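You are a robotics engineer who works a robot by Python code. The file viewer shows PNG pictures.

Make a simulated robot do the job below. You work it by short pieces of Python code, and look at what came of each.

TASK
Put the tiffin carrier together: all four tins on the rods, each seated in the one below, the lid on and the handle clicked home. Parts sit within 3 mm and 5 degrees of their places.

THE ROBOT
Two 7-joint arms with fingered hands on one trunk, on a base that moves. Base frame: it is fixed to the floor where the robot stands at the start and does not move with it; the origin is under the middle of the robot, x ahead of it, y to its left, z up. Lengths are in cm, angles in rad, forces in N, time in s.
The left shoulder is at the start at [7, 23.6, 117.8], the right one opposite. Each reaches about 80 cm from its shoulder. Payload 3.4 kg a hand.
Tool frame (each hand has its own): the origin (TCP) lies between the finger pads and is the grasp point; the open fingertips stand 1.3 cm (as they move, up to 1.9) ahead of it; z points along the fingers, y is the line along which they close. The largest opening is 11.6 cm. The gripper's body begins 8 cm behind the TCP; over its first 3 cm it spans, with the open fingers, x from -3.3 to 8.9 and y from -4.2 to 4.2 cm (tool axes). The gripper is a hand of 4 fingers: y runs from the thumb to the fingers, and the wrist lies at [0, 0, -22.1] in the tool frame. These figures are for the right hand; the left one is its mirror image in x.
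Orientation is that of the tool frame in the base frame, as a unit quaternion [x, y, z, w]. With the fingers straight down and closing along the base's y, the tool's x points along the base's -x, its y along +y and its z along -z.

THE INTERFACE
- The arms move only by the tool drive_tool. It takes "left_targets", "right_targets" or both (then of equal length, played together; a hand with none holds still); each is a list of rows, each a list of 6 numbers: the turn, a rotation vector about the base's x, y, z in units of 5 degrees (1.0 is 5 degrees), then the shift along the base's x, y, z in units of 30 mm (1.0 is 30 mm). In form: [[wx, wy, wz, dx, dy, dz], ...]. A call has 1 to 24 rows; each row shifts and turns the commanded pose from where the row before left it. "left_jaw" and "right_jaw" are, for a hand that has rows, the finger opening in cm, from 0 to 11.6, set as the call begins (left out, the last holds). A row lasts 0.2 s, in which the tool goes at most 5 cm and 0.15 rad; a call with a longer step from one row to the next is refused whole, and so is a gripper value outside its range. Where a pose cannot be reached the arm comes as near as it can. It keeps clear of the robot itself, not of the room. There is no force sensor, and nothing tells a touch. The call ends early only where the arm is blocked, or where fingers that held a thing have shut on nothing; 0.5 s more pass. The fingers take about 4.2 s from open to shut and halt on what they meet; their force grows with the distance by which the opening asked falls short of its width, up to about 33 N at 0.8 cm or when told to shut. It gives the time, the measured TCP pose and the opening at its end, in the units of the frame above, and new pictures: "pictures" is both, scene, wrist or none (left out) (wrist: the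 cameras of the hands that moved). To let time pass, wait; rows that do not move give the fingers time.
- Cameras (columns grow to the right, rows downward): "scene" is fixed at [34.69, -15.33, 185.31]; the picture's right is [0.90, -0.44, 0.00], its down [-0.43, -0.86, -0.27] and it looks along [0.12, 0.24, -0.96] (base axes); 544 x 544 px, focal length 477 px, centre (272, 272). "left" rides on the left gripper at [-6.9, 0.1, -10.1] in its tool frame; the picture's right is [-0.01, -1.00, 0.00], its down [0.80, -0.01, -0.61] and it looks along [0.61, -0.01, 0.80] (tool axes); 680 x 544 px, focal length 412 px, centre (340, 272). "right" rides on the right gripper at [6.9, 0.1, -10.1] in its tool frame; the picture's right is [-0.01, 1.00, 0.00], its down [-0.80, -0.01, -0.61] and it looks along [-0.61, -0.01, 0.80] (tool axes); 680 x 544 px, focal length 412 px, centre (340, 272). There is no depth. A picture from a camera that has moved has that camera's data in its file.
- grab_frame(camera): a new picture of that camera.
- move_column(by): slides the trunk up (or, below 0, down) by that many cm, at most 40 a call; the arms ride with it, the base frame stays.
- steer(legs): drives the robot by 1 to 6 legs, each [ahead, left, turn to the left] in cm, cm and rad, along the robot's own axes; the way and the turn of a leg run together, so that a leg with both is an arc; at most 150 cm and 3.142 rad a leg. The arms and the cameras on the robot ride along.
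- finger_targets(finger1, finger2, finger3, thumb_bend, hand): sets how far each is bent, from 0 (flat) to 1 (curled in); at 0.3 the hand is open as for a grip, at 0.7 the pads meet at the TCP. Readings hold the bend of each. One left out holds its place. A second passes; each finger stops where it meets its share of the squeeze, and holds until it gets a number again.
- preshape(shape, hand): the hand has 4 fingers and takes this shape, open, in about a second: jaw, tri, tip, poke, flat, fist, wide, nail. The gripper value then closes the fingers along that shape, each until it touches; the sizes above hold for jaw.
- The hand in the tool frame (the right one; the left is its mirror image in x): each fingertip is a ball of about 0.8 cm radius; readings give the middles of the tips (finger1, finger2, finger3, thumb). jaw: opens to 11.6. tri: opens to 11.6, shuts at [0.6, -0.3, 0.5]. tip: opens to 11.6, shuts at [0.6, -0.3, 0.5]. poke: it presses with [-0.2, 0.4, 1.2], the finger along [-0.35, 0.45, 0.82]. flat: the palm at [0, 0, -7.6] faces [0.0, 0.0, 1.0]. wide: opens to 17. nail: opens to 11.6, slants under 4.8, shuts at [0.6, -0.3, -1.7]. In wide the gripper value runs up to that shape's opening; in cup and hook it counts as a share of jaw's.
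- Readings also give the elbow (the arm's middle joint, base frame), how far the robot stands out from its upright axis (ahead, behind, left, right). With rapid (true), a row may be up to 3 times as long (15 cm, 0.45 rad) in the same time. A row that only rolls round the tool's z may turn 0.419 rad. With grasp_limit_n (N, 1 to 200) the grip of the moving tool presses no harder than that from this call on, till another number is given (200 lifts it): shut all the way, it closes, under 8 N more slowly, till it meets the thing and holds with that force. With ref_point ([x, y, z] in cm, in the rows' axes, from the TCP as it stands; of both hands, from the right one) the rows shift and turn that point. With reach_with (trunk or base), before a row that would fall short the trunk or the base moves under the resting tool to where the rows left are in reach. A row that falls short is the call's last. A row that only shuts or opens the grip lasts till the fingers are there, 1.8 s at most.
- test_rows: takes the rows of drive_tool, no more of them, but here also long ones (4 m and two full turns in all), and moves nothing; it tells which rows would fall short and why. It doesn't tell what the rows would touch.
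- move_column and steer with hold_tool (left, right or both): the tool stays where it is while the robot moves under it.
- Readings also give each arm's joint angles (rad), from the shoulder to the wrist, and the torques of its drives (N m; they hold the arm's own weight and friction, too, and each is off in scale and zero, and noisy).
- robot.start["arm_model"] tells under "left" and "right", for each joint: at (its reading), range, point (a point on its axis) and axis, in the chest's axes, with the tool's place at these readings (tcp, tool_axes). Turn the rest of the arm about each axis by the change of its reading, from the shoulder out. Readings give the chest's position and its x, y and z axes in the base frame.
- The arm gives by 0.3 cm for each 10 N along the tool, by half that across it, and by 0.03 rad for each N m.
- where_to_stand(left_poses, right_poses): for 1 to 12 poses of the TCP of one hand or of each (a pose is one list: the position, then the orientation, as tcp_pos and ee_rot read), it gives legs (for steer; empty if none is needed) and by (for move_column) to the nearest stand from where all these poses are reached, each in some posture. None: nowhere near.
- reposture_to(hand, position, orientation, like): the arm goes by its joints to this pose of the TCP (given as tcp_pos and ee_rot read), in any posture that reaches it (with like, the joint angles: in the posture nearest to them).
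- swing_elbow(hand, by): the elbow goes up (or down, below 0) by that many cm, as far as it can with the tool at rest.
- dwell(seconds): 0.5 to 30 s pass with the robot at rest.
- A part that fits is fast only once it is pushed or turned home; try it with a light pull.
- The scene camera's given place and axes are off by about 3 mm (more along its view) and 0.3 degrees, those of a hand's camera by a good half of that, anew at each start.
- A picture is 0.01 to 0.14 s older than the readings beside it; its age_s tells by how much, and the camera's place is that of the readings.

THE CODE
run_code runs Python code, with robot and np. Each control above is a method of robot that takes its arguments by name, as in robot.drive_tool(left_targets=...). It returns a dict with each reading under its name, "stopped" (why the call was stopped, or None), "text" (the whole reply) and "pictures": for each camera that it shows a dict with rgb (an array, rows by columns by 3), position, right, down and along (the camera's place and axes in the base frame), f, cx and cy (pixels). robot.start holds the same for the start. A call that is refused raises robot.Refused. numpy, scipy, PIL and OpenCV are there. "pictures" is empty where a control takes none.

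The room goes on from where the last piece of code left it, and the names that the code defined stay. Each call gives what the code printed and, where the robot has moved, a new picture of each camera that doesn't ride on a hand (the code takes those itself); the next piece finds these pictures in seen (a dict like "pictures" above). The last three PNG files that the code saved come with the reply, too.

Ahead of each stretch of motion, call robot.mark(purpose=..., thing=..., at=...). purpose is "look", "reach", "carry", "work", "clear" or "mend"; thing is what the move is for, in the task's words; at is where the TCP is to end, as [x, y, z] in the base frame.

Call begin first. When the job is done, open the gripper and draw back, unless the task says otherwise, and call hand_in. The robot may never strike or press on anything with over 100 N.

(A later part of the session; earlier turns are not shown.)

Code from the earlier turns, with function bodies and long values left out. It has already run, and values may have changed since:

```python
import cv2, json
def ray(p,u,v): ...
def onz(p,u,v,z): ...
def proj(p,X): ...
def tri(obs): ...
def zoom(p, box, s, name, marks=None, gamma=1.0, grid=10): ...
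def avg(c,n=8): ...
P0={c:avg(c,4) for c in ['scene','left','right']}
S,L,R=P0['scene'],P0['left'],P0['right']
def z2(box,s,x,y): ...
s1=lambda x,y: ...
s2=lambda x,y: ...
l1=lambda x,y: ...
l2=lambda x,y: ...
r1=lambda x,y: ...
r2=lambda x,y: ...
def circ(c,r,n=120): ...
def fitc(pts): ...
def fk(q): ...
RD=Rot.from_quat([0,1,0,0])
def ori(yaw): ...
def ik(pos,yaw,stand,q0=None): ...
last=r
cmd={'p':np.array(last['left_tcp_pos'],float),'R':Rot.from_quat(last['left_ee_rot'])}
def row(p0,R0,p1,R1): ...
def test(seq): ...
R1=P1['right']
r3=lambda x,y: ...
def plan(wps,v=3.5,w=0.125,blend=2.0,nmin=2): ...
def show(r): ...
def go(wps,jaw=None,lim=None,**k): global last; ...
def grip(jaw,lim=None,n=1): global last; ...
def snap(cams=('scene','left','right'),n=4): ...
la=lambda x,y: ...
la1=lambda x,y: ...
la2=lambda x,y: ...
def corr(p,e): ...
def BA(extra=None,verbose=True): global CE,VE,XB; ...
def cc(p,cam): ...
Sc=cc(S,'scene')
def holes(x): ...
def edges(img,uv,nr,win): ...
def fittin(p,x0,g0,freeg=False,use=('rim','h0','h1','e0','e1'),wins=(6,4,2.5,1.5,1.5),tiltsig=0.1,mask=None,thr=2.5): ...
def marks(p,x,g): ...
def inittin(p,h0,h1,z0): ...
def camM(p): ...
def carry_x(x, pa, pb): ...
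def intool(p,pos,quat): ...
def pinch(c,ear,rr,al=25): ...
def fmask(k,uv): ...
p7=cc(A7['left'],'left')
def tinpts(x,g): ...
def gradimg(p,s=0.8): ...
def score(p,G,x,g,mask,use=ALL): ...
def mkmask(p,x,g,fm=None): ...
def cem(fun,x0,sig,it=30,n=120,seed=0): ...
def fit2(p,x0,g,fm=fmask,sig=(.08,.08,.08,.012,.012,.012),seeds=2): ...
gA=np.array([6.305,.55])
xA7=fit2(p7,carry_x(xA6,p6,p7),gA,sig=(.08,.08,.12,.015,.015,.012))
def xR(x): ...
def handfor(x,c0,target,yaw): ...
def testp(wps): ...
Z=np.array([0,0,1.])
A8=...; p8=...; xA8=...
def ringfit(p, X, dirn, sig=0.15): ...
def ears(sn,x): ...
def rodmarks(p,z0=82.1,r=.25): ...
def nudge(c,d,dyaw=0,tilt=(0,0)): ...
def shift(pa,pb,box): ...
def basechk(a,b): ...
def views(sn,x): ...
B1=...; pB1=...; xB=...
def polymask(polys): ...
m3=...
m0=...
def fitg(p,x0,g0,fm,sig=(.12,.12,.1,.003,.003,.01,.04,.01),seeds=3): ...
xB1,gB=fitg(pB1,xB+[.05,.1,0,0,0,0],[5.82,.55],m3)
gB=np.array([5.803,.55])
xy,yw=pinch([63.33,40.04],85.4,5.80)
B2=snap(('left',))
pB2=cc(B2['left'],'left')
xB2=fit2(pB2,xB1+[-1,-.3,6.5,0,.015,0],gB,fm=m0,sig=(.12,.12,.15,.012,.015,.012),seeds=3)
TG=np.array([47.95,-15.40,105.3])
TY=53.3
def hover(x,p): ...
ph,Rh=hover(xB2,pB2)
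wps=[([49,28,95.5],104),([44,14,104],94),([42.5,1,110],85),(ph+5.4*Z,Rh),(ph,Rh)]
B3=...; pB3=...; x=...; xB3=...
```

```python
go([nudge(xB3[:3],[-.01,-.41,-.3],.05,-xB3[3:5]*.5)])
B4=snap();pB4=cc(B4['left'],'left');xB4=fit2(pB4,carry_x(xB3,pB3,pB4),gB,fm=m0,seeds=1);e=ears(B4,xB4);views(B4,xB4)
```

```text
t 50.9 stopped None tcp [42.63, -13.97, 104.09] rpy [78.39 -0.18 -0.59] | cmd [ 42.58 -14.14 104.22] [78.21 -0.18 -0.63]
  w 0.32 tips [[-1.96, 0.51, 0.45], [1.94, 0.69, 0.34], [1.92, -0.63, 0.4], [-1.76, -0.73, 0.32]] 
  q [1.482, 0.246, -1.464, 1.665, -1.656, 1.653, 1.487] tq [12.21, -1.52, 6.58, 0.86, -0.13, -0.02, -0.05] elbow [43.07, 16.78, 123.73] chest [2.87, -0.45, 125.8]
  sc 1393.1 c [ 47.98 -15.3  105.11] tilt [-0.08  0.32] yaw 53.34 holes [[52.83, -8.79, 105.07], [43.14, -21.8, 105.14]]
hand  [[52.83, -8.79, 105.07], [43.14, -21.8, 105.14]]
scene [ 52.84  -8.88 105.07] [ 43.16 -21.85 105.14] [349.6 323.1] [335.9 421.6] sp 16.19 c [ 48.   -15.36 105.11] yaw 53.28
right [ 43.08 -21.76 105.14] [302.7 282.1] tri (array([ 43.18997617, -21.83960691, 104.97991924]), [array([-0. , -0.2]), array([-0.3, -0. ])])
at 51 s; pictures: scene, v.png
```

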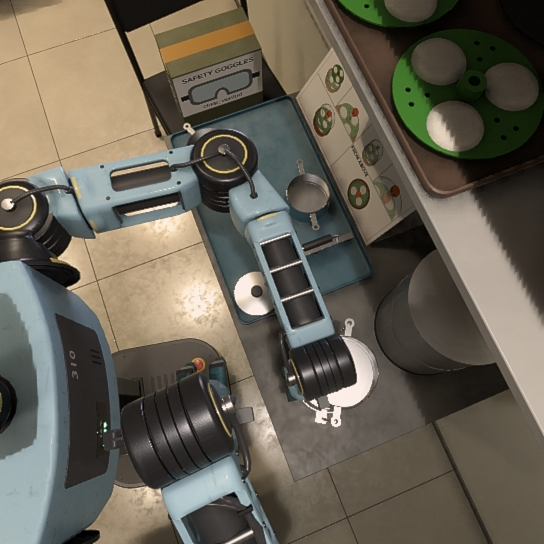

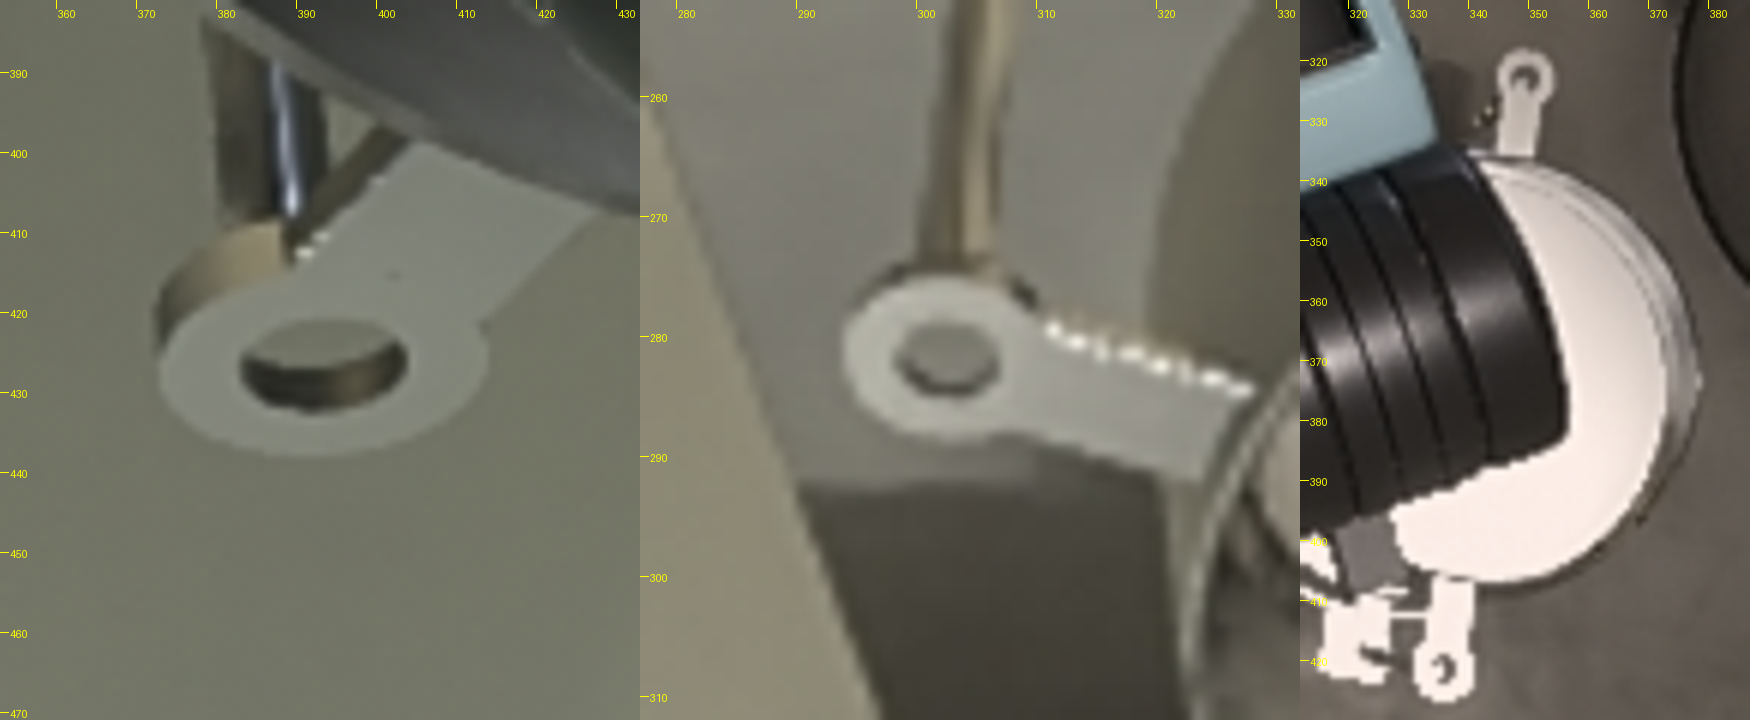

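```python
for c in ('scene','right'): fit2(cc(B1[c],c),np.r_[47.93,-15.3,86.7,0,0,np.radians(53.3)],gA,fm=None,sig=(.1,.1,.01,.001,.001,.005),seeds=1)
go([(cmd['p']+[-.02,0,-1.3],cmd['R'])],v=.5)
B5=snap(('left',));pB5=cc(B5['left'],'left');x=carry_x(xB4,pB4,pB5);xB5=fit2(pB5,x,gB,fm=m0,seeds=1)
d=xB5-x;print(d[:3].round(2),np.degrees(d[3:]).round(2))
def same(a,b):
    s=shift(a['left'],b['left'],(560,20,675,160));print('rim shift',s);return s is not None and abs(s[0][1])<4
if np.abs(d[:3]).max()<.12 and np.abs(np.degrees(d[3:])).max()<1 and same(B4,B5):
    go([(cmd['p']+[0,0,92.25-xB5[2]],cmd['R'])],v=1.6)
B6=snap();pB6=cc(B6['left'],'left');xB6=fit2(pB6,carry_x(xB5,pB5,pB6),gB,fm=m0,seeds=1);e=ears(B6,xB6);views(B6,xB6)
zoom(pB6,(250,0,680,480),3,'l.png',grid=50)
```

```text
sc 3959.2 c [ 47.9  -15.26  86.69] tilt [-0.01  0.04] yaw 53.26 holes [[52.75, -8.76, 86.68], [43.05, -21.76, 86.69]]
  sc 2992.7 c [ 47.99 -15.27  86.68] tilt [0.01 0.07] yaw 53.12 holes [[52.86, -8.78, 86.68], [43.12, -21.76, 86.69]]
t 52.5 stopped None tcp [42.44, -14.02, 102.93] rpy [78.39 -0.18 -0.59] | cmd [ 42.56 -14.14 102.92] [78.21 -0.18 -0.63]
  w 0.32 tips [[-1.96, 0.51, 0.45], [1.94, 0.69, 0.34], [1.92, -0.63, 0.4], [-1.76, -0.73, 0.32]] 
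  q [1.464, 0.244, -1.484, 1.665, -1.676, 1.632, 1.487] tq [12.42, -0.94, 6.42, 1.29, -0.1, 0.07, 0.02] elbow [42.83, 16.9, 123.24] chest [2.87, -0.45, 125.8]
  sc 1358.5 c [ 48.01 -15.34 103.85] tilt [-0.05  0.38] yaw 53.42 holes [[52.84, -8.82, 103.82], [43.17, -21.85, 103.89]]
[-0. -0.  0.] [-0.06  0.06 -0.02]
rim shift (array([-0.04,  0.06], dtype=float32), 1.0)
t 55.0 stopped None tcp [42.48, -14.2, 91.31] rpy [78.39 -0.17 -0.75] | cmd [ 42.56 -14.14  91.32] [78.21 -0.18 -0.63]
  w 0.32 tips [[-1.96, 0.51, 0.45], [1.94, 0.69, 0.34], [1.92, -0.63, 0.4], [-1.76, -0.73, 0.32]] 
  q [1.29, 0.222, -1.637, 1.567, -1.852, 1.435, 1.449] tq [11.76, -1.52, 5.98, 1.87, -0.23, -0.1, 0.02] elbow [41.49, 16.21, 118.01] chest [2.86, -0.44, 125.8]
  sc 1296.1 c [ 48.01 -15.4   92.41] tilt [-0.3   0.11] yaw 53.31 holes [[52.85, -8.9, 92.37], [43.16, -21.9, 92.46]]
hand  [[52.85, -8.9, 92.37], [43.16, -21.9, 92.46]]
scene [52.84 -9.   92.37] [ 43.19 -22.04  92.46] [339.6 334.8] [327.6 420.5] sp 16.23 c [ 48.01 -15.52  92.41] yaw 53.5
right [ 43.08 -21.92  92.46] [309.4 215.1] tri (array([ 43.23170279, -22.03249671,  92.12988545]), [array([-0. , -0.2]), array([-0.3, -0. ])])
at 55 s; pictures: scene, v.png, l.png
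```

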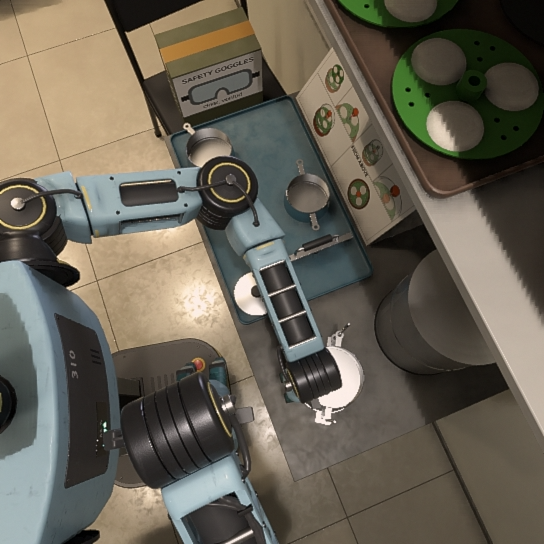

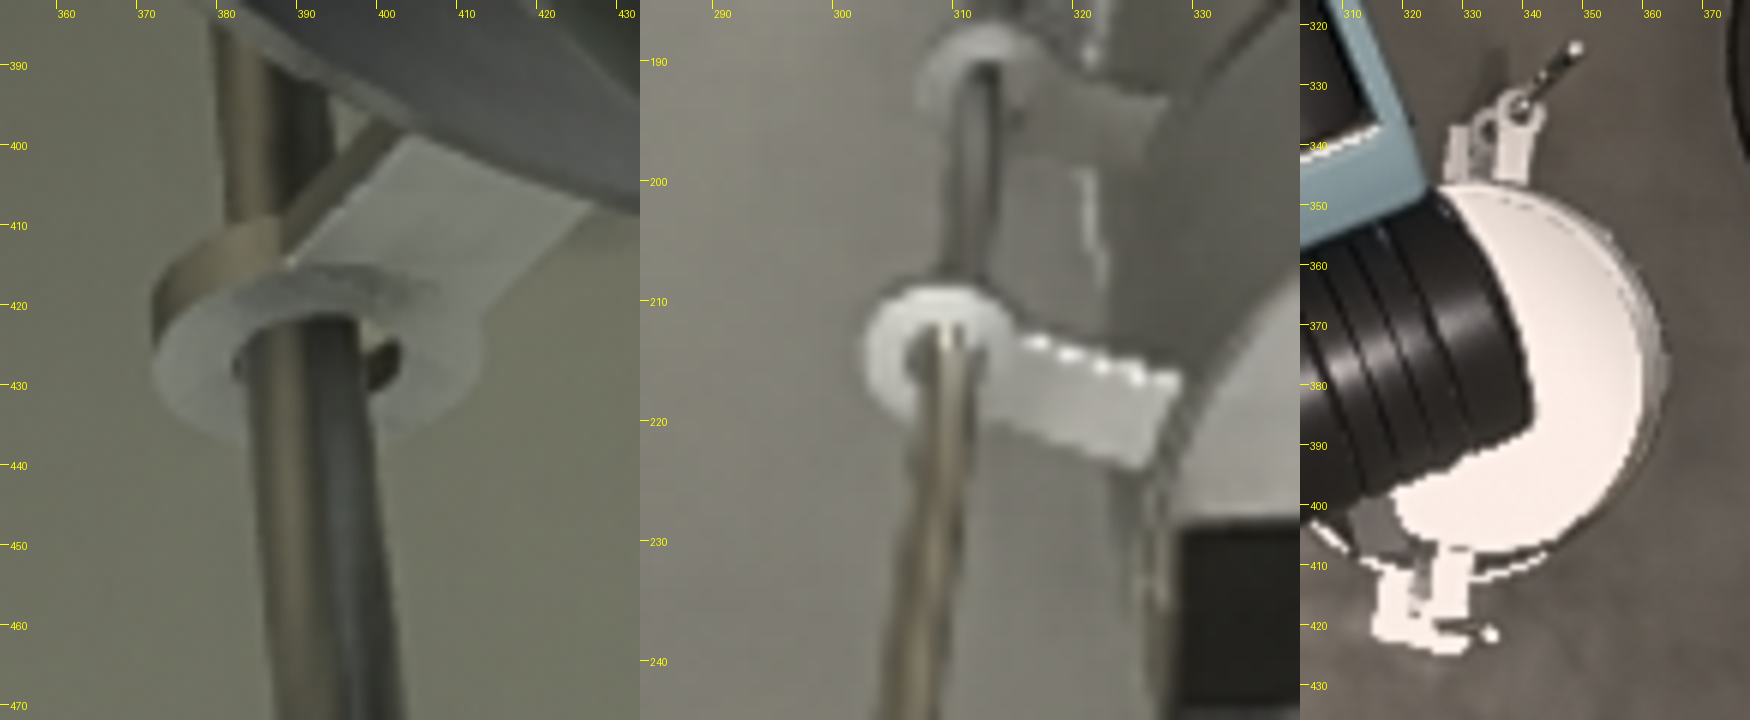

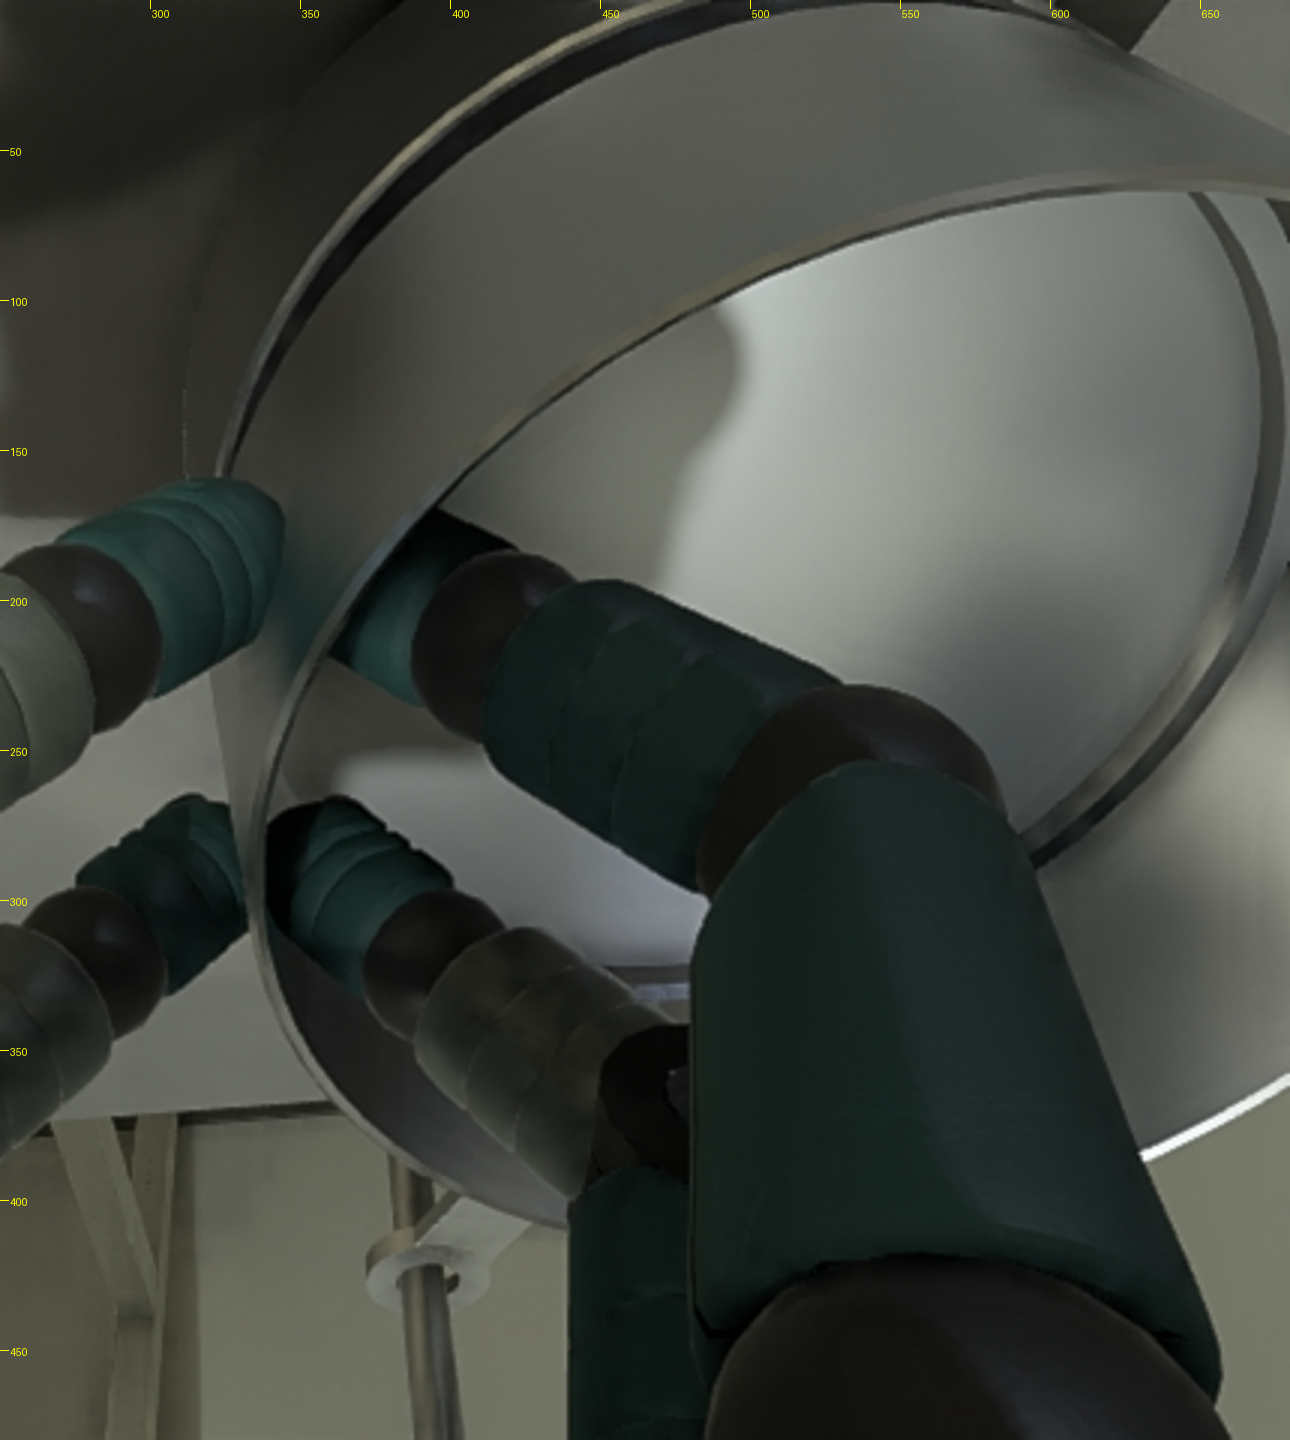

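```python
def lowrim(p,c0,z,g,fm):
    G=gradimg(p).astype(np.float32);x0=np.r_[c0,z,0,0,np.radians(53.3)];M=mkmask(p,x0,g,fm)
    a=np.linspace(0,2*np.pi,240,endpoint=False)
    for k in ('rim','rin'): M[k]&=(a>0.1)&(a<1.6)
    rs=[cem(lambda c:score(p,G,np.r_[c,x0[2:]],g,M,use=('rim','rin')),c0,[.15,.15],seed=s,it=15) for s in range(3)]
    return max(rs,key=lambda a:a[0])
for z in (86.69,86.85): print(z,lowrim(pB6,[47.9,-15.2],z,gA,lambda k,uv:uv[:,1]<150),xB6[:3].round(2))
# shoulder of the held tin
pts=[(250+x/3,y/3) for x,y in [(235,472),(290,335),(400,198),(520,108),(640,50),(760,18),(900,3),(1020,10)]]
for dz in (3.8,4.0,4.2,4.4): print(dz,fitc([onz(pB6,*q,xB6[2]-dz) for q in pts]))
```

```text
86.69 (np.float64(442.8286462295456), array([ 48.0094324 , -15.21453713])) [ 48.01 -15.4   92.41]
86.85 (np.float64(441.72078184072666), array([ 47.98205982, -15.19815805])) [ 48.01 -15.4   92.41]
3.8 (array([ 47.82, -15.01]), np.float64(5.97), array([-0.03,  0.03,  0.03,  0.01, -0.02, -0.05, -0.03,  0.05]))
4.0 (array([ 47.88, -15.13]), np.float64(6.06), array([-0.03,  0.03,  0.03,  0.01, -0.02, -0.05, -0.03,  0.05]))
4.2 (array([ 47.95, -15.25]), np.float64(6.16), array([-0.03,  0.03,  0.04,  0.01, -0.02, -0.05, -0.03,  0.05]))
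4.4 (array([ 48.01, -15.38]), np.float64(6.25), array([-0.03,  0.03,  0.04,  0.01, -0.02, -0.05, -0.03,  0.05]))
at 55 s; pictures: none, as the robot has not moved
```

```python
go([(cmd['p']+[-.06,.17,-.15],cmd['R']),(cmd['p']+[-.06,.17,-.8],cmd['R'])],v=.35,blend=0)
B7=snap();pB7=cc(B7['left'],'left');x=carry_x(xB6,pB6,pB7);xB7=fit2(pB7,x,gB,fm=m0,seeds=1);d=xB7-x;print(d[:3].round(2),np.degrees(d[3:]).round(2));e=ears(B7,xB7);views(B7,xB7)
zoom(pB7,(250,0,680,480),3,'l.png',grid=50)
```

```text
t 56.3 stopped None tcp [42.38, -13.96, 90.49] rpy [78.39 -0.18 -0.59] | cmd [ 42.5  -13.97  90.52] [78.21 -0.18 -0.63]
  w 0.29 tips [[-1.96, 0.51, 0.45], [1.94, 0.69, 0.34], [1.92, -0.63, 0.4], [-1.76, -0.73, 0.32]] 
  q [1.278, 0.225, -1.648, 1.569, -1.866, 1.421, 1.452] tq [11.76, -2.13, 6.21, 2.33, 0.0, 0.02, 0.0] elbow [41.61, 16.19, 117.86] chest [2.88, -0.45, 125.8]
  sc 1334.2 c [ 47.98 -15.2   91.61] tilt [-0.16  0.14] yaw 53.34 holes [[52.82, -8.69, 91.58], [43.13, -21.71, 91.64]]
[ 0.   -0.01 -0.  ] [0.11 0.05 0.  ]
hand  [[52.82, -8.69, 91.58], [43.13, -21.71, 91.64]]
scene [52.68 -8.82 91.58] [ 43.02 -21.8   91.64] [337.9 334.9] [325.7 419.7] sp 16.18 c [ 47.85 -15.31  91.61] yaw 53.33
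right [ 42.95 -21.71  91.64] [311.2 210.3] tri (array([ 43.04810801, -21.7884838 ,  91.42047822]), [array([-0. , -0.2]), array([-0.3, -0. ])])
at 56 s; pictures: scene, v.png, l.png
```

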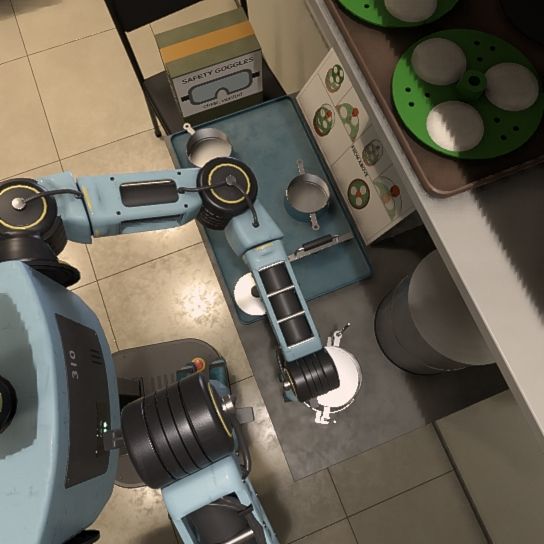

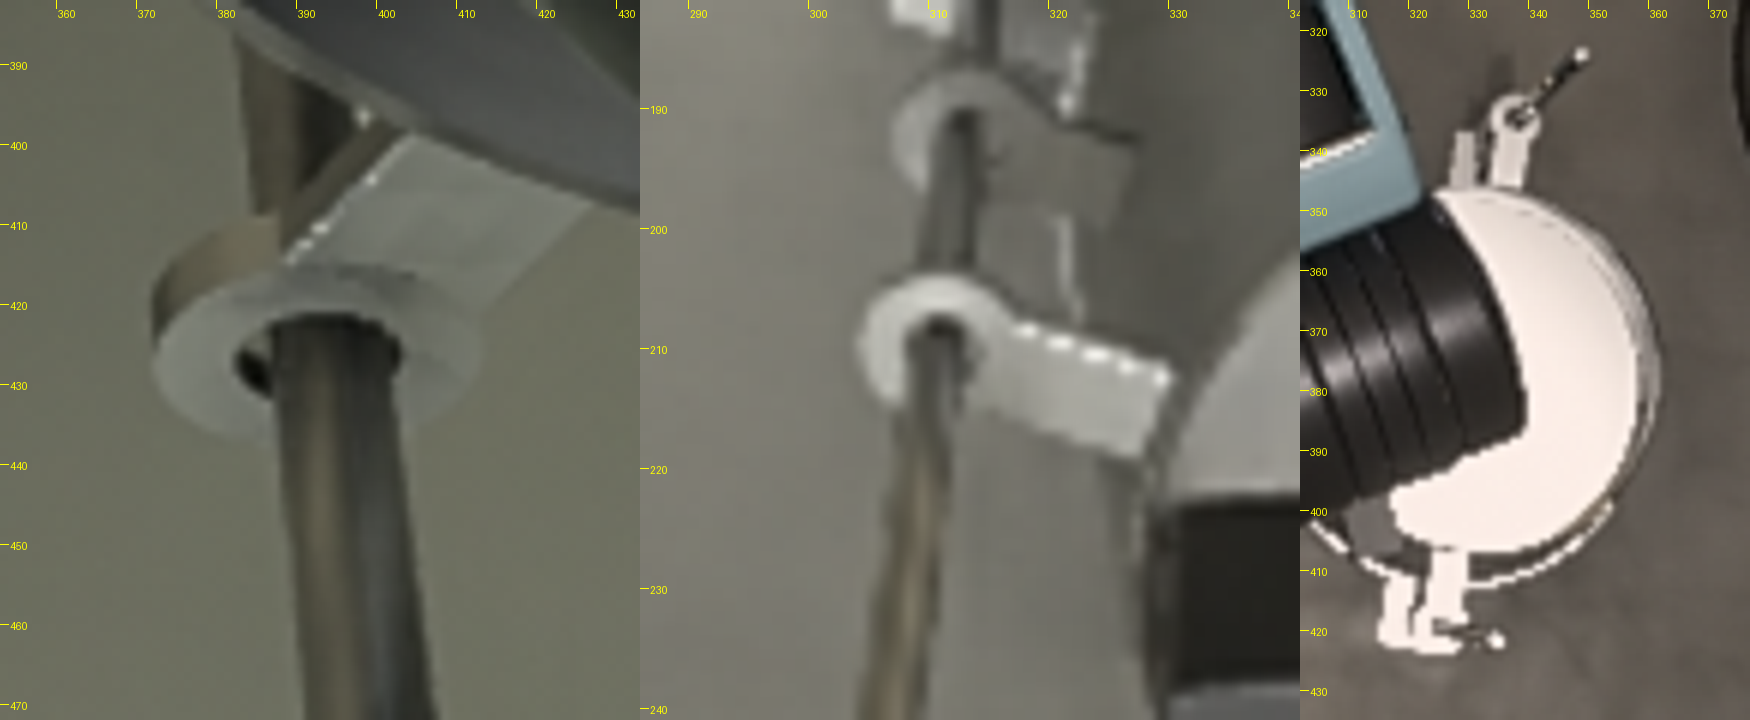

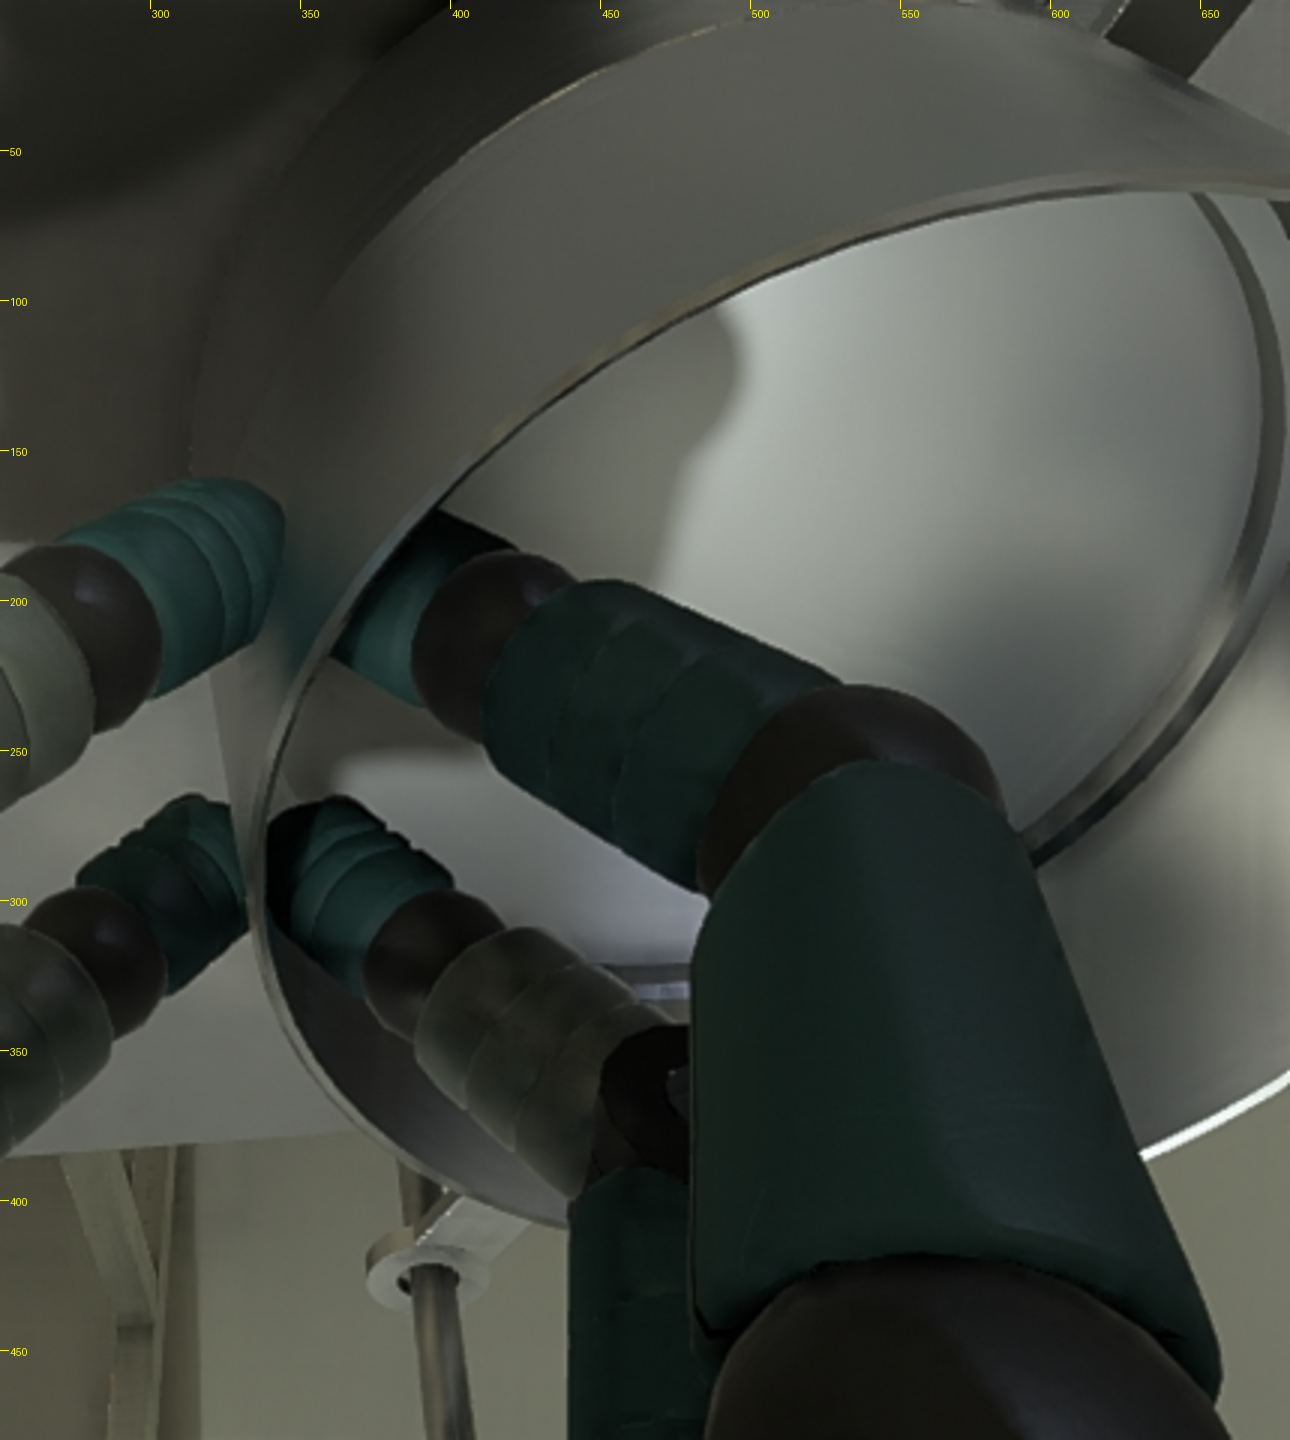

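```python
robot.mark(purpose='clear',thing='second tin',at=list(cmd['p']+[0,0,6]))
grip(3.0,n=1)
B8=snap(('left','right'));pB8=cc(B8['left'],'left');xB8=fit2(pB8,xB7,gB,fm=m3,seeds=1)
assert last['left_grip_width']>2
xy,yw=pinch([47.37,42.62],105.4,5.30);print(xy,yw)
wps=[(cmd['p']+[0,0,6],78),([42,2,98],90),([43,30,96],122),([*xy,91.5],yw)]
if testp(wps+[([*xy,86],yw)]):
    robot.mark(purpose='reach',thing='third tin',at=[*xy,86.0])
    go(wps,blend=1.5)
    C1=snap();pC1=cc(C1['left'],'left');xC=np.r_[47.37,42.62,86.95,0,0,np.radians(105.4)];gC=np.array([5.30,.55])
    xC1,g_=fitg(pC1,xC,gC,m3,seeds=2)
    for c in ('scene','right'): fit2(cc(C1[c],c),np.r_[47.9,-15.3,91.45,0,0,np.radians(53.3)],gB,fm=None,sig=(.1,.1,.01,.001,.001,.005),seeds=1)
    zoom(pC1,(0,0,680,544),2,'l.png',marks=marks(pC1,xC1,gC)[::3],grid=50)
    zoom(C1['right'],(280,120,480,340),6,'r.png')
```

```text
t 57.5 stopped None tcp [42.47, -13.84, 90.37] rpy [78.39 -0.42 -0.69] | cmd [ 42.5  -13.97  90.52] [78.21 -0.18 -0.63]
  w 3.09 tips [[-1.85, 2.25, 0.41], [1.82, 2.28, 0.4], [1.92, -2.27, 0.39], [-1.81, -2.29, 0.48]] 
  q [1.278, 0.225, -1.649, 1.567, -1.868, 1.419, 1.452] tq [11.39, -1.75, 5.55, 1.84, -0.03, 0.07, 0.0] elbow [41.61, 16.19, 117.86] chest [2.84, -0.44, 125.8]
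  sc 1164.0 c [ 47.75 -15.27  91.33] tilt [-0.22  0.05] yaw 53.23 holes [[52.61, -8.77, 91.3], [42.9, -21.77, 91.36]]
[43.52880238 39.35088458] 130.4
every row is in reach
t 62.7 stopped None tcp [43.4, 39.49, 91.35] rpy [130.46   0.14  -0.31] | cmd [43.53 39.35 91.5 ] [130.4   0.   -0. ]
  w 3.1 tips [[-1.85, 2.25, 0.41], [1.82, 2.28, 0.4], [1.92, -2.27, 0.39], [-1.81, -2.29, 0.48]] 
  q [1.215, 1.897, -1.703, 2.021, -1.676, 1.098, 1.124] tq [1.26, 2.48, 5.19, 0.94, -0.07, 0.13, 0.02] elbow [17.47, 48.2, 127.86] chest [2.79, -0.14, 125.91]
  sc 1735.8 c [47.44 42.48 86.89] tilt [-0.04  0.01] yaw 105.46 [5.294 0.55 ]
  sc 1736.0 c [47.44 42.48 86.89] tilt [-0.05  0.01] yaw 105.45 [5.294 0.55 ]
  sc 4052.8 c [ 47.78 -15.32  91.44] tilt [-0.01  0.03] yaw 53.26 holes [[52.63, -8.83, 91.44], [42.93, -21.82, 91.44]]
  sc 2919.6 c [ 47.84 -15.35  91.42] tilt [0.05 0.08] yaw 53.04 holes [[52.72, -8.87, 91.42], [42.96, -21.83, 91.42]]
at 63 s; pictures: scene, l.png, r.png
```

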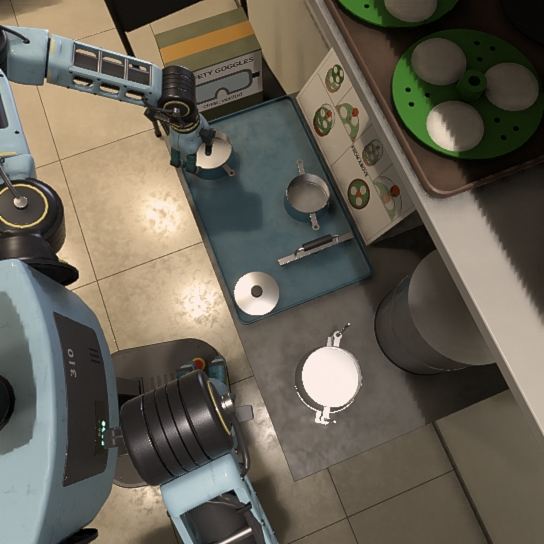

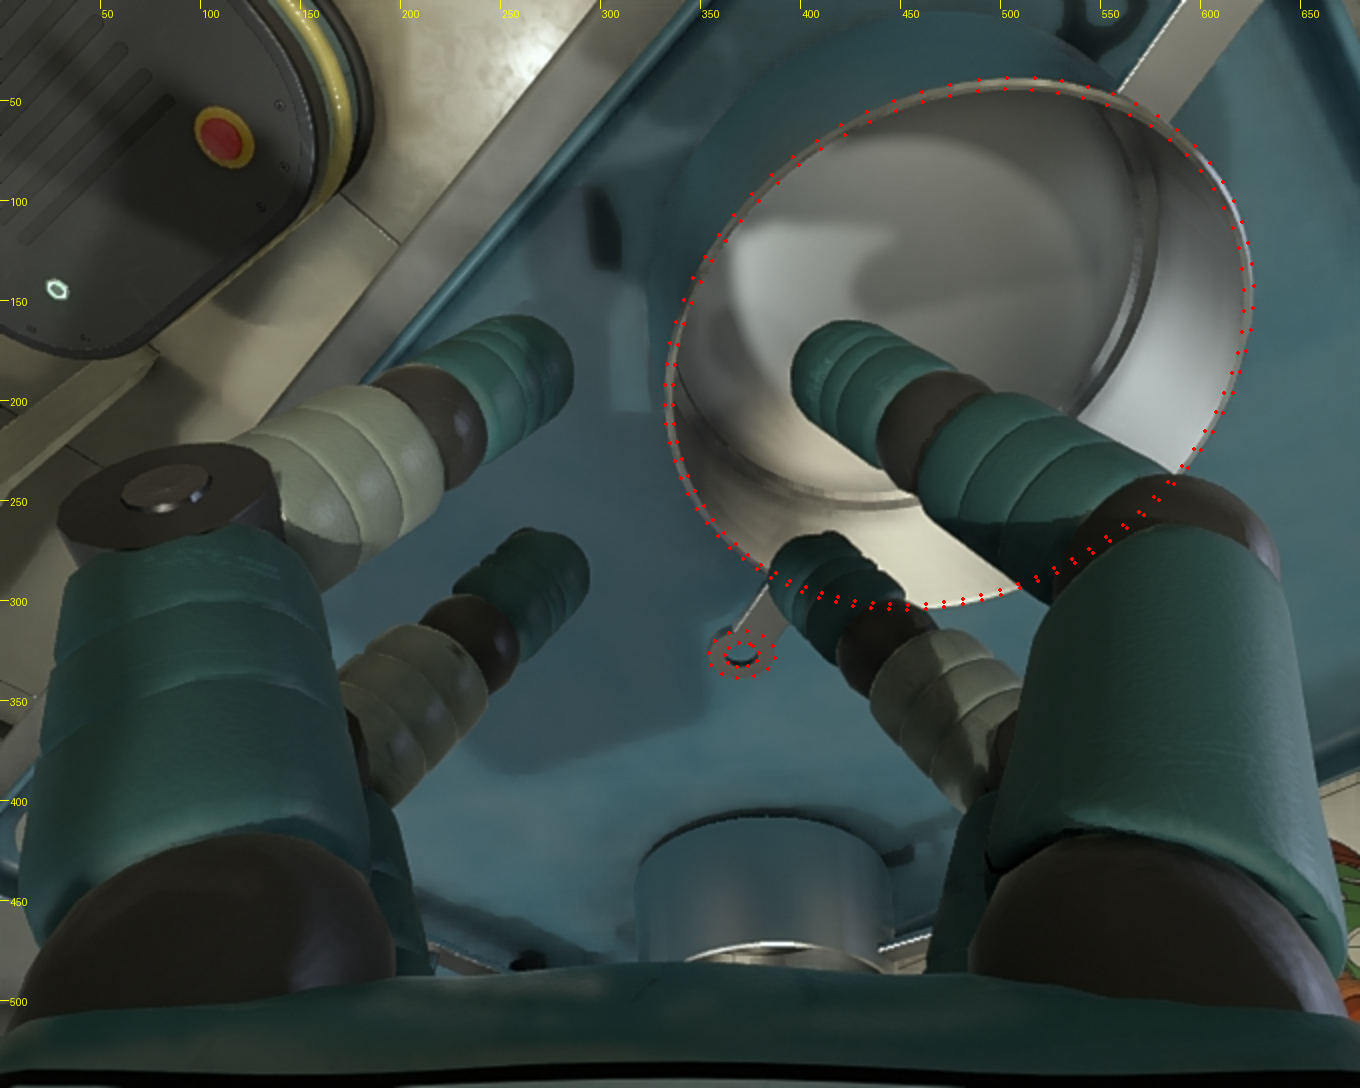

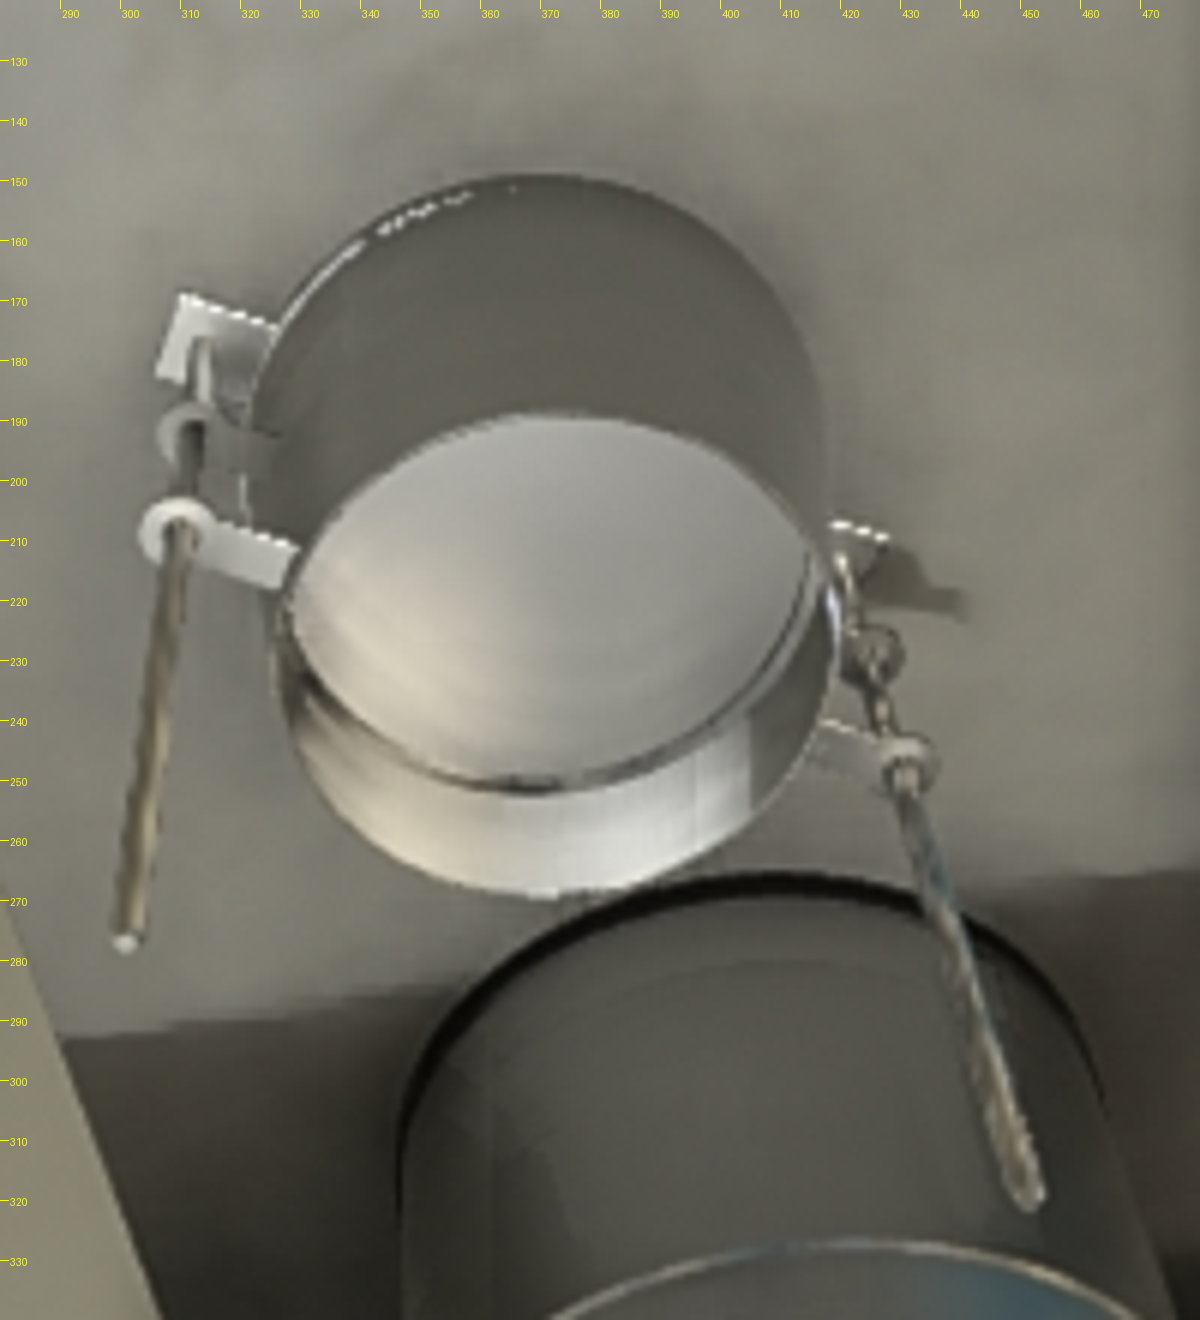

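```python
def tips(sn):
    out=[]
    for u,v in ((349,324),(335,422)):
        a=sn['scene']['rgb'][v-4:v+4,u-4:u+4].mean(2);w=np.clip(a-(np.median(a)+.35*(a.max()-np.median(a))),0,None);yy,xx=np.mgrid[v-4:v+4,u-4:u+4]+.5
        out.append(onz(Sc,(w*xx).sum()/w.sum(),(w*yy).sum()/w.sum(),104.57))
    a,b=out;print('tips',a.round(2),b.round(2),((a+b)/2).round(2),np.degrees(np.arctan2(*(a-b)[1::-1])).round(2));return out
for s_ in (P0,B1,C1): tips(s_)
xy,yw=pinch([47.43,42.52],105.45,5.30)
robot.mark(purpose='reach',thing='third tin',at=[*xy,86.0])
go([([*xy,85.95],yw)],v=2.2)
grip(0,n=2)
robot.mark(purpose='carry',thing='third tin',at=[43,-14.2,95.3])
go([(cmd['p']+[0,0,2],yw),(cmd['p']+[0,-1,4],yw)],v=2.2,blend=.7)
C2=snap(('left',));pC2=cc(C2['left'],'left')
xC2=fit2(pC2,xC1+[0,-1,4,0,.01,0],gC,fm=m0,sig=(.12,.12,.15,.012,.015,.012),seeds=3)
zoom(pC2,(300,0,680,480),3,'l.png',marks=marks(pC2,xC2,gC)[::2],grid=50)
```

```text
tips [ 52.78  -8.94 104.57] [ 43.12 -21.93 104.57] [ 47.95 -15.43 104.57] 53.36
tips [ 52.77  -8.93 104.57] [ 43.05 -21.84 104.57] [ 47.91 -15.39 104.57] 53.0
tips [ 52.76  -8.94 104.57] [ 43.04 -21.86 104.57] [ 47.9  -15.4  104.57] 53.06
t 64.2 stopped None tcp [43.51, 39.36, 85.87] rpy [130.46   0.14  -0.31] | cmd [43.59 39.25 85.95] [130.45   0.    -0.  ]
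  w 3.1 tips [[-1.85, 2.25, 0.41], [1.82, 2.28, 0.4], [1.92, -2.27, 0.39], [-1.81, -2.29, 0.48]] 
  q [1.14, 1.78, -1.798, 1.923, -1.724, 0.93, 1.166] tq [1.64, 3.36, 4.24, 0.64, -0.02, 0.01, 0.02] elbow [20.54, 47.63, 126.54] chest [2.79, -0.14, 125.91]
t 66.7 stopped None tcp [43.45, 39.25, 85.85] rpy [130.46   0.19  -0.42] | cmd [43.59 39.25 85.95] [130.45   0.    -0.  ]
  w 0.33 tips [[-1.89, 0.69, 0.28], [1.91, 0.71, 0.31], [1.87, -0.7, 0.23], [-1.81, -0.61, 0.24]] 
  q [1.138, 1.778, -1.799, 1.92, -1.723, 0.93, 1.164] tq [2.68, 3.57, 5.03, 0.82, -0.02, 0.04, -0.01] elbow [20.46, 47.49, 126.79] chest [2.82, -0.12, 125.91]
t 67.9 stopped None tcp [43.4, 38.41, 89.95] rpy [130.46   0.19  -0.42] | cmd [43.59 38.25 89.95] [130.45   0.    -0.  ]
  w 0.32 tips [[-1.89, 0.69, 0.28], [1.91, 0.71, 0.31], [1.87, -0.7, 0.23], [-1.81, -0.61, 0.24]] 
  q [1.222, 1.859, -1.747, 2.023, -1.709, 1.068, 1.173] tq [1.83, 3.18, 5.47, 1.15, 0.04, 0.1, -0.04] elbow [18.8, 47.87, 127.12] chest [2.82, -0.13, 125.86]
  sc 1266.6 c [47.22 41.74 91.05] tilt [-0.44  0.38] yaw 103.52 holes [[45.32, 49.62, 91.01], [49.11, 33.85, 91.1]]
  sc 1266.6 c [47.22 41.74 91.05] tilt [-0.46  0.38] yaw 103.52 holes [[45.32, 49.62, 91.0], [49.11, 33.85, 91.1]]
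  sc 1304.4 c [47.22 41.74 91.05] tilt [-0.43  0.37] yaw 106.95 holes [[44.85, 49.5, 91.01], [49.58, 33.98, 91.1]]
at 68 s; pictures: scene, l.png
```

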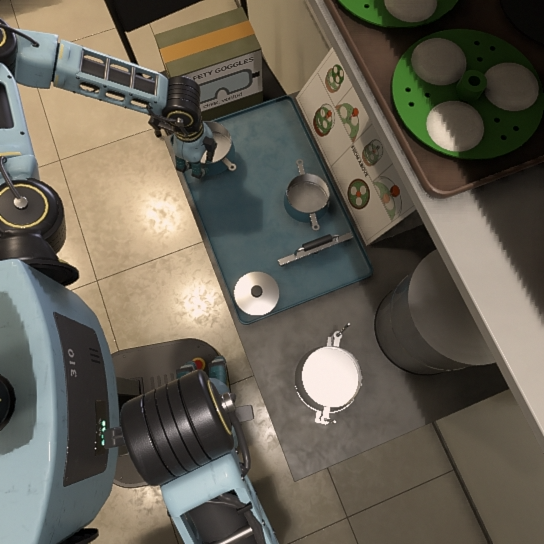

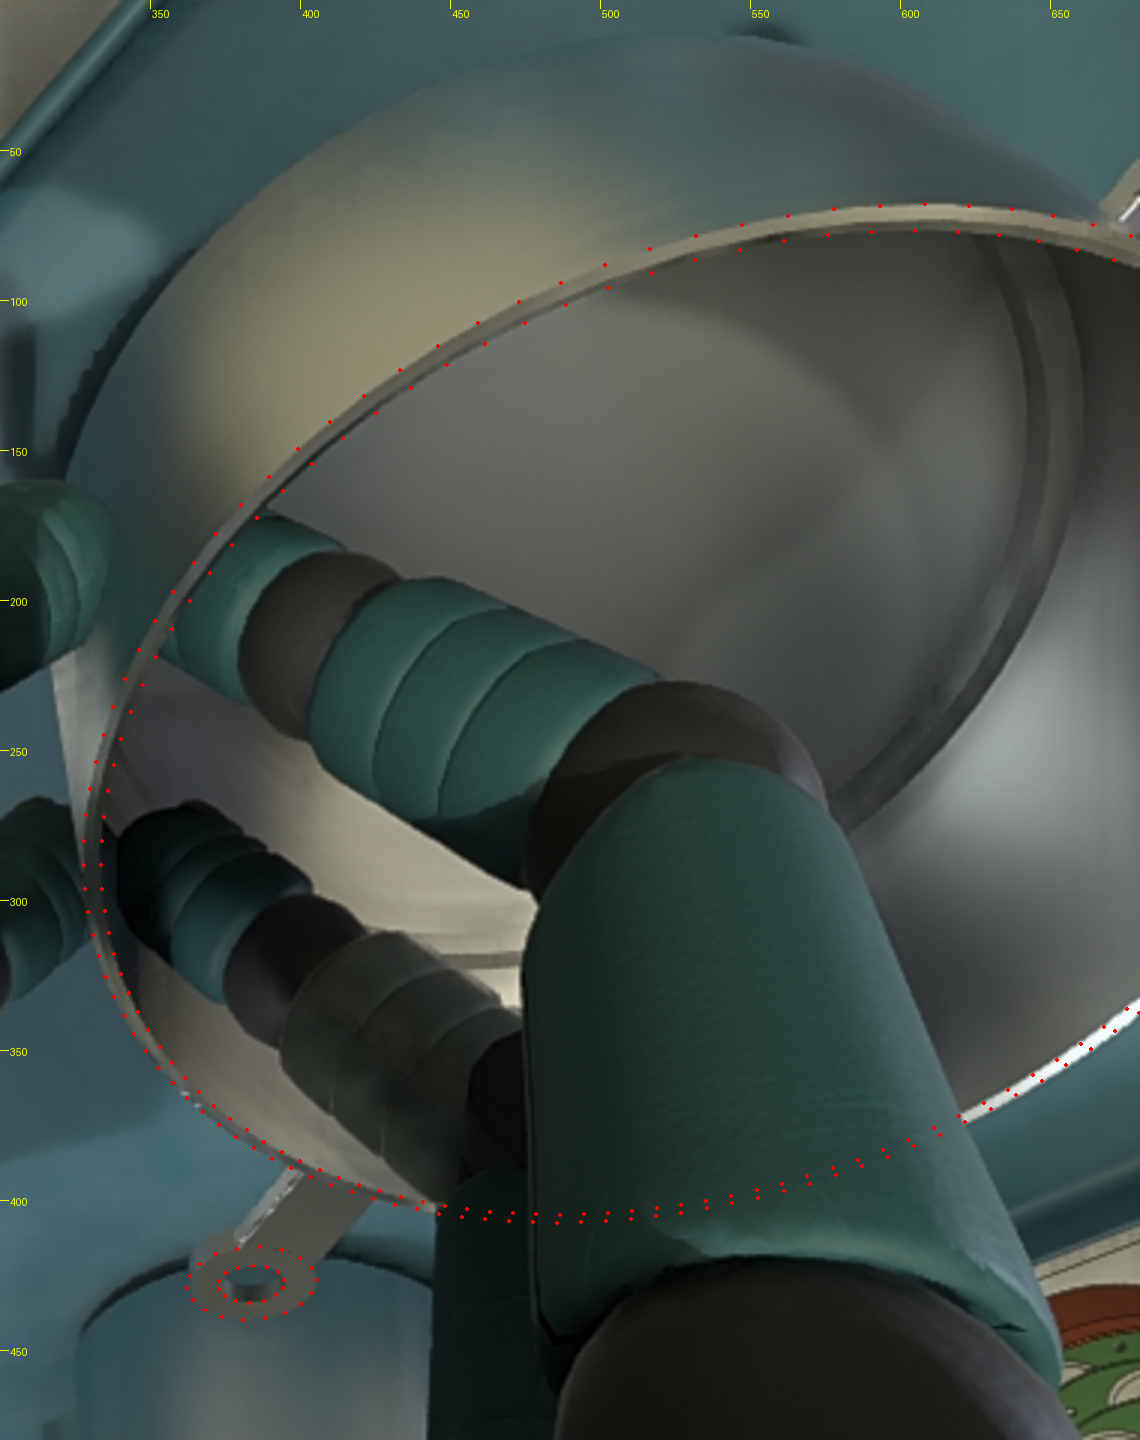

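```python
TG=np.array([47.91,-15.37,105.35]);TY=53.15
def hover(x,p):
    xx=carry_x(x,p,pB3)+[-.06,-.12,-.1,0,0,np.radians(-.13)]
    return handfor(xx,B3['cmd'],TG,TY)
ph,Rh=hover(xC2,pC2);print(ph,(Rh*RD.inv()).as_euler('zyx',degrees=True))
wps=[([43.5,24,99],112),([43,1,110],86),(ph+5.4*Z,Rh),(ph,Rh)]
if testp(wps+[(ph-10*Z,Rh)]):
    robot.mark(purpose='carry',thing='third tin',at=list(ph-9.2*Z))
    go(wps,blend=1.2)
    C3=snap();pC3=cc(C3['left'],'left');x=carry_x(xC2,pC2,pC3);xC3=fit2(pC3,x,gC,fm=m0);e=ears(C3,xC3);views(C3,xC3)
```

```text
[ 43.09197943 -14.37944687 104.25936968] [76.49701509 -0.09917863 -0.15963317]
every row is in reach
t 72.7 stopped None tcp [42.87, -14.58, 104.11] rpy [76.6   0.16  0.02] | cmd [ 43.09 -14.38 104.26] [76.5  -0.1  -0.16]
  w 0.32 tips [[-1.89, 0.69, 0.28], [1.91, 0.71, 0.31], [1.87, -0.7, 0.23], [-1.81, -0.61, 0.24]] 
  q [1.529, 0.218, -1.511, 1.62, -1.609, 1.625, 1.443] tq [11.87, -0.39, 6.21, 1.16, -0.09, 0.01, 0.01] elbow [42.89, 16.24, 124.61] chest [2.81, -0.41, 125.72]
  sc 1532.1 c [ 47.7  -15.59 105.28] tilt [0.34 0.56] yaw 53.45 holes [[52.53, -9.08, 105.27], [42.87, -22.11, 105.28]]
  sc 1532.1 c [ 47.7  -15.59 105.28] tilt [0.35 0.56] yaw 53.46 holes [[52.53, -9.08, 105.27], [42.87, -22.11, 105.28]]
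hand  [[52.53, -9.08, 105.27], [42.87, -22.11, 105.28]]
scene [ 52.47  -9.2  105.27] [ 42.81 -22.22 105.28] [348.8 325.6] [335.2 424.7] sp 16.21 c [ 47.64 -15.71 105.28] yaw 53.4
right [ 42.79 -22.1  105.28] [298.2 280.7] tri (array([ 42.84051417, -22.17672082, 105.19043674]), [array([-0. , -0.3]), array([-0.5, -0. ])])
at 73 s; pictures: scene, v.png
```

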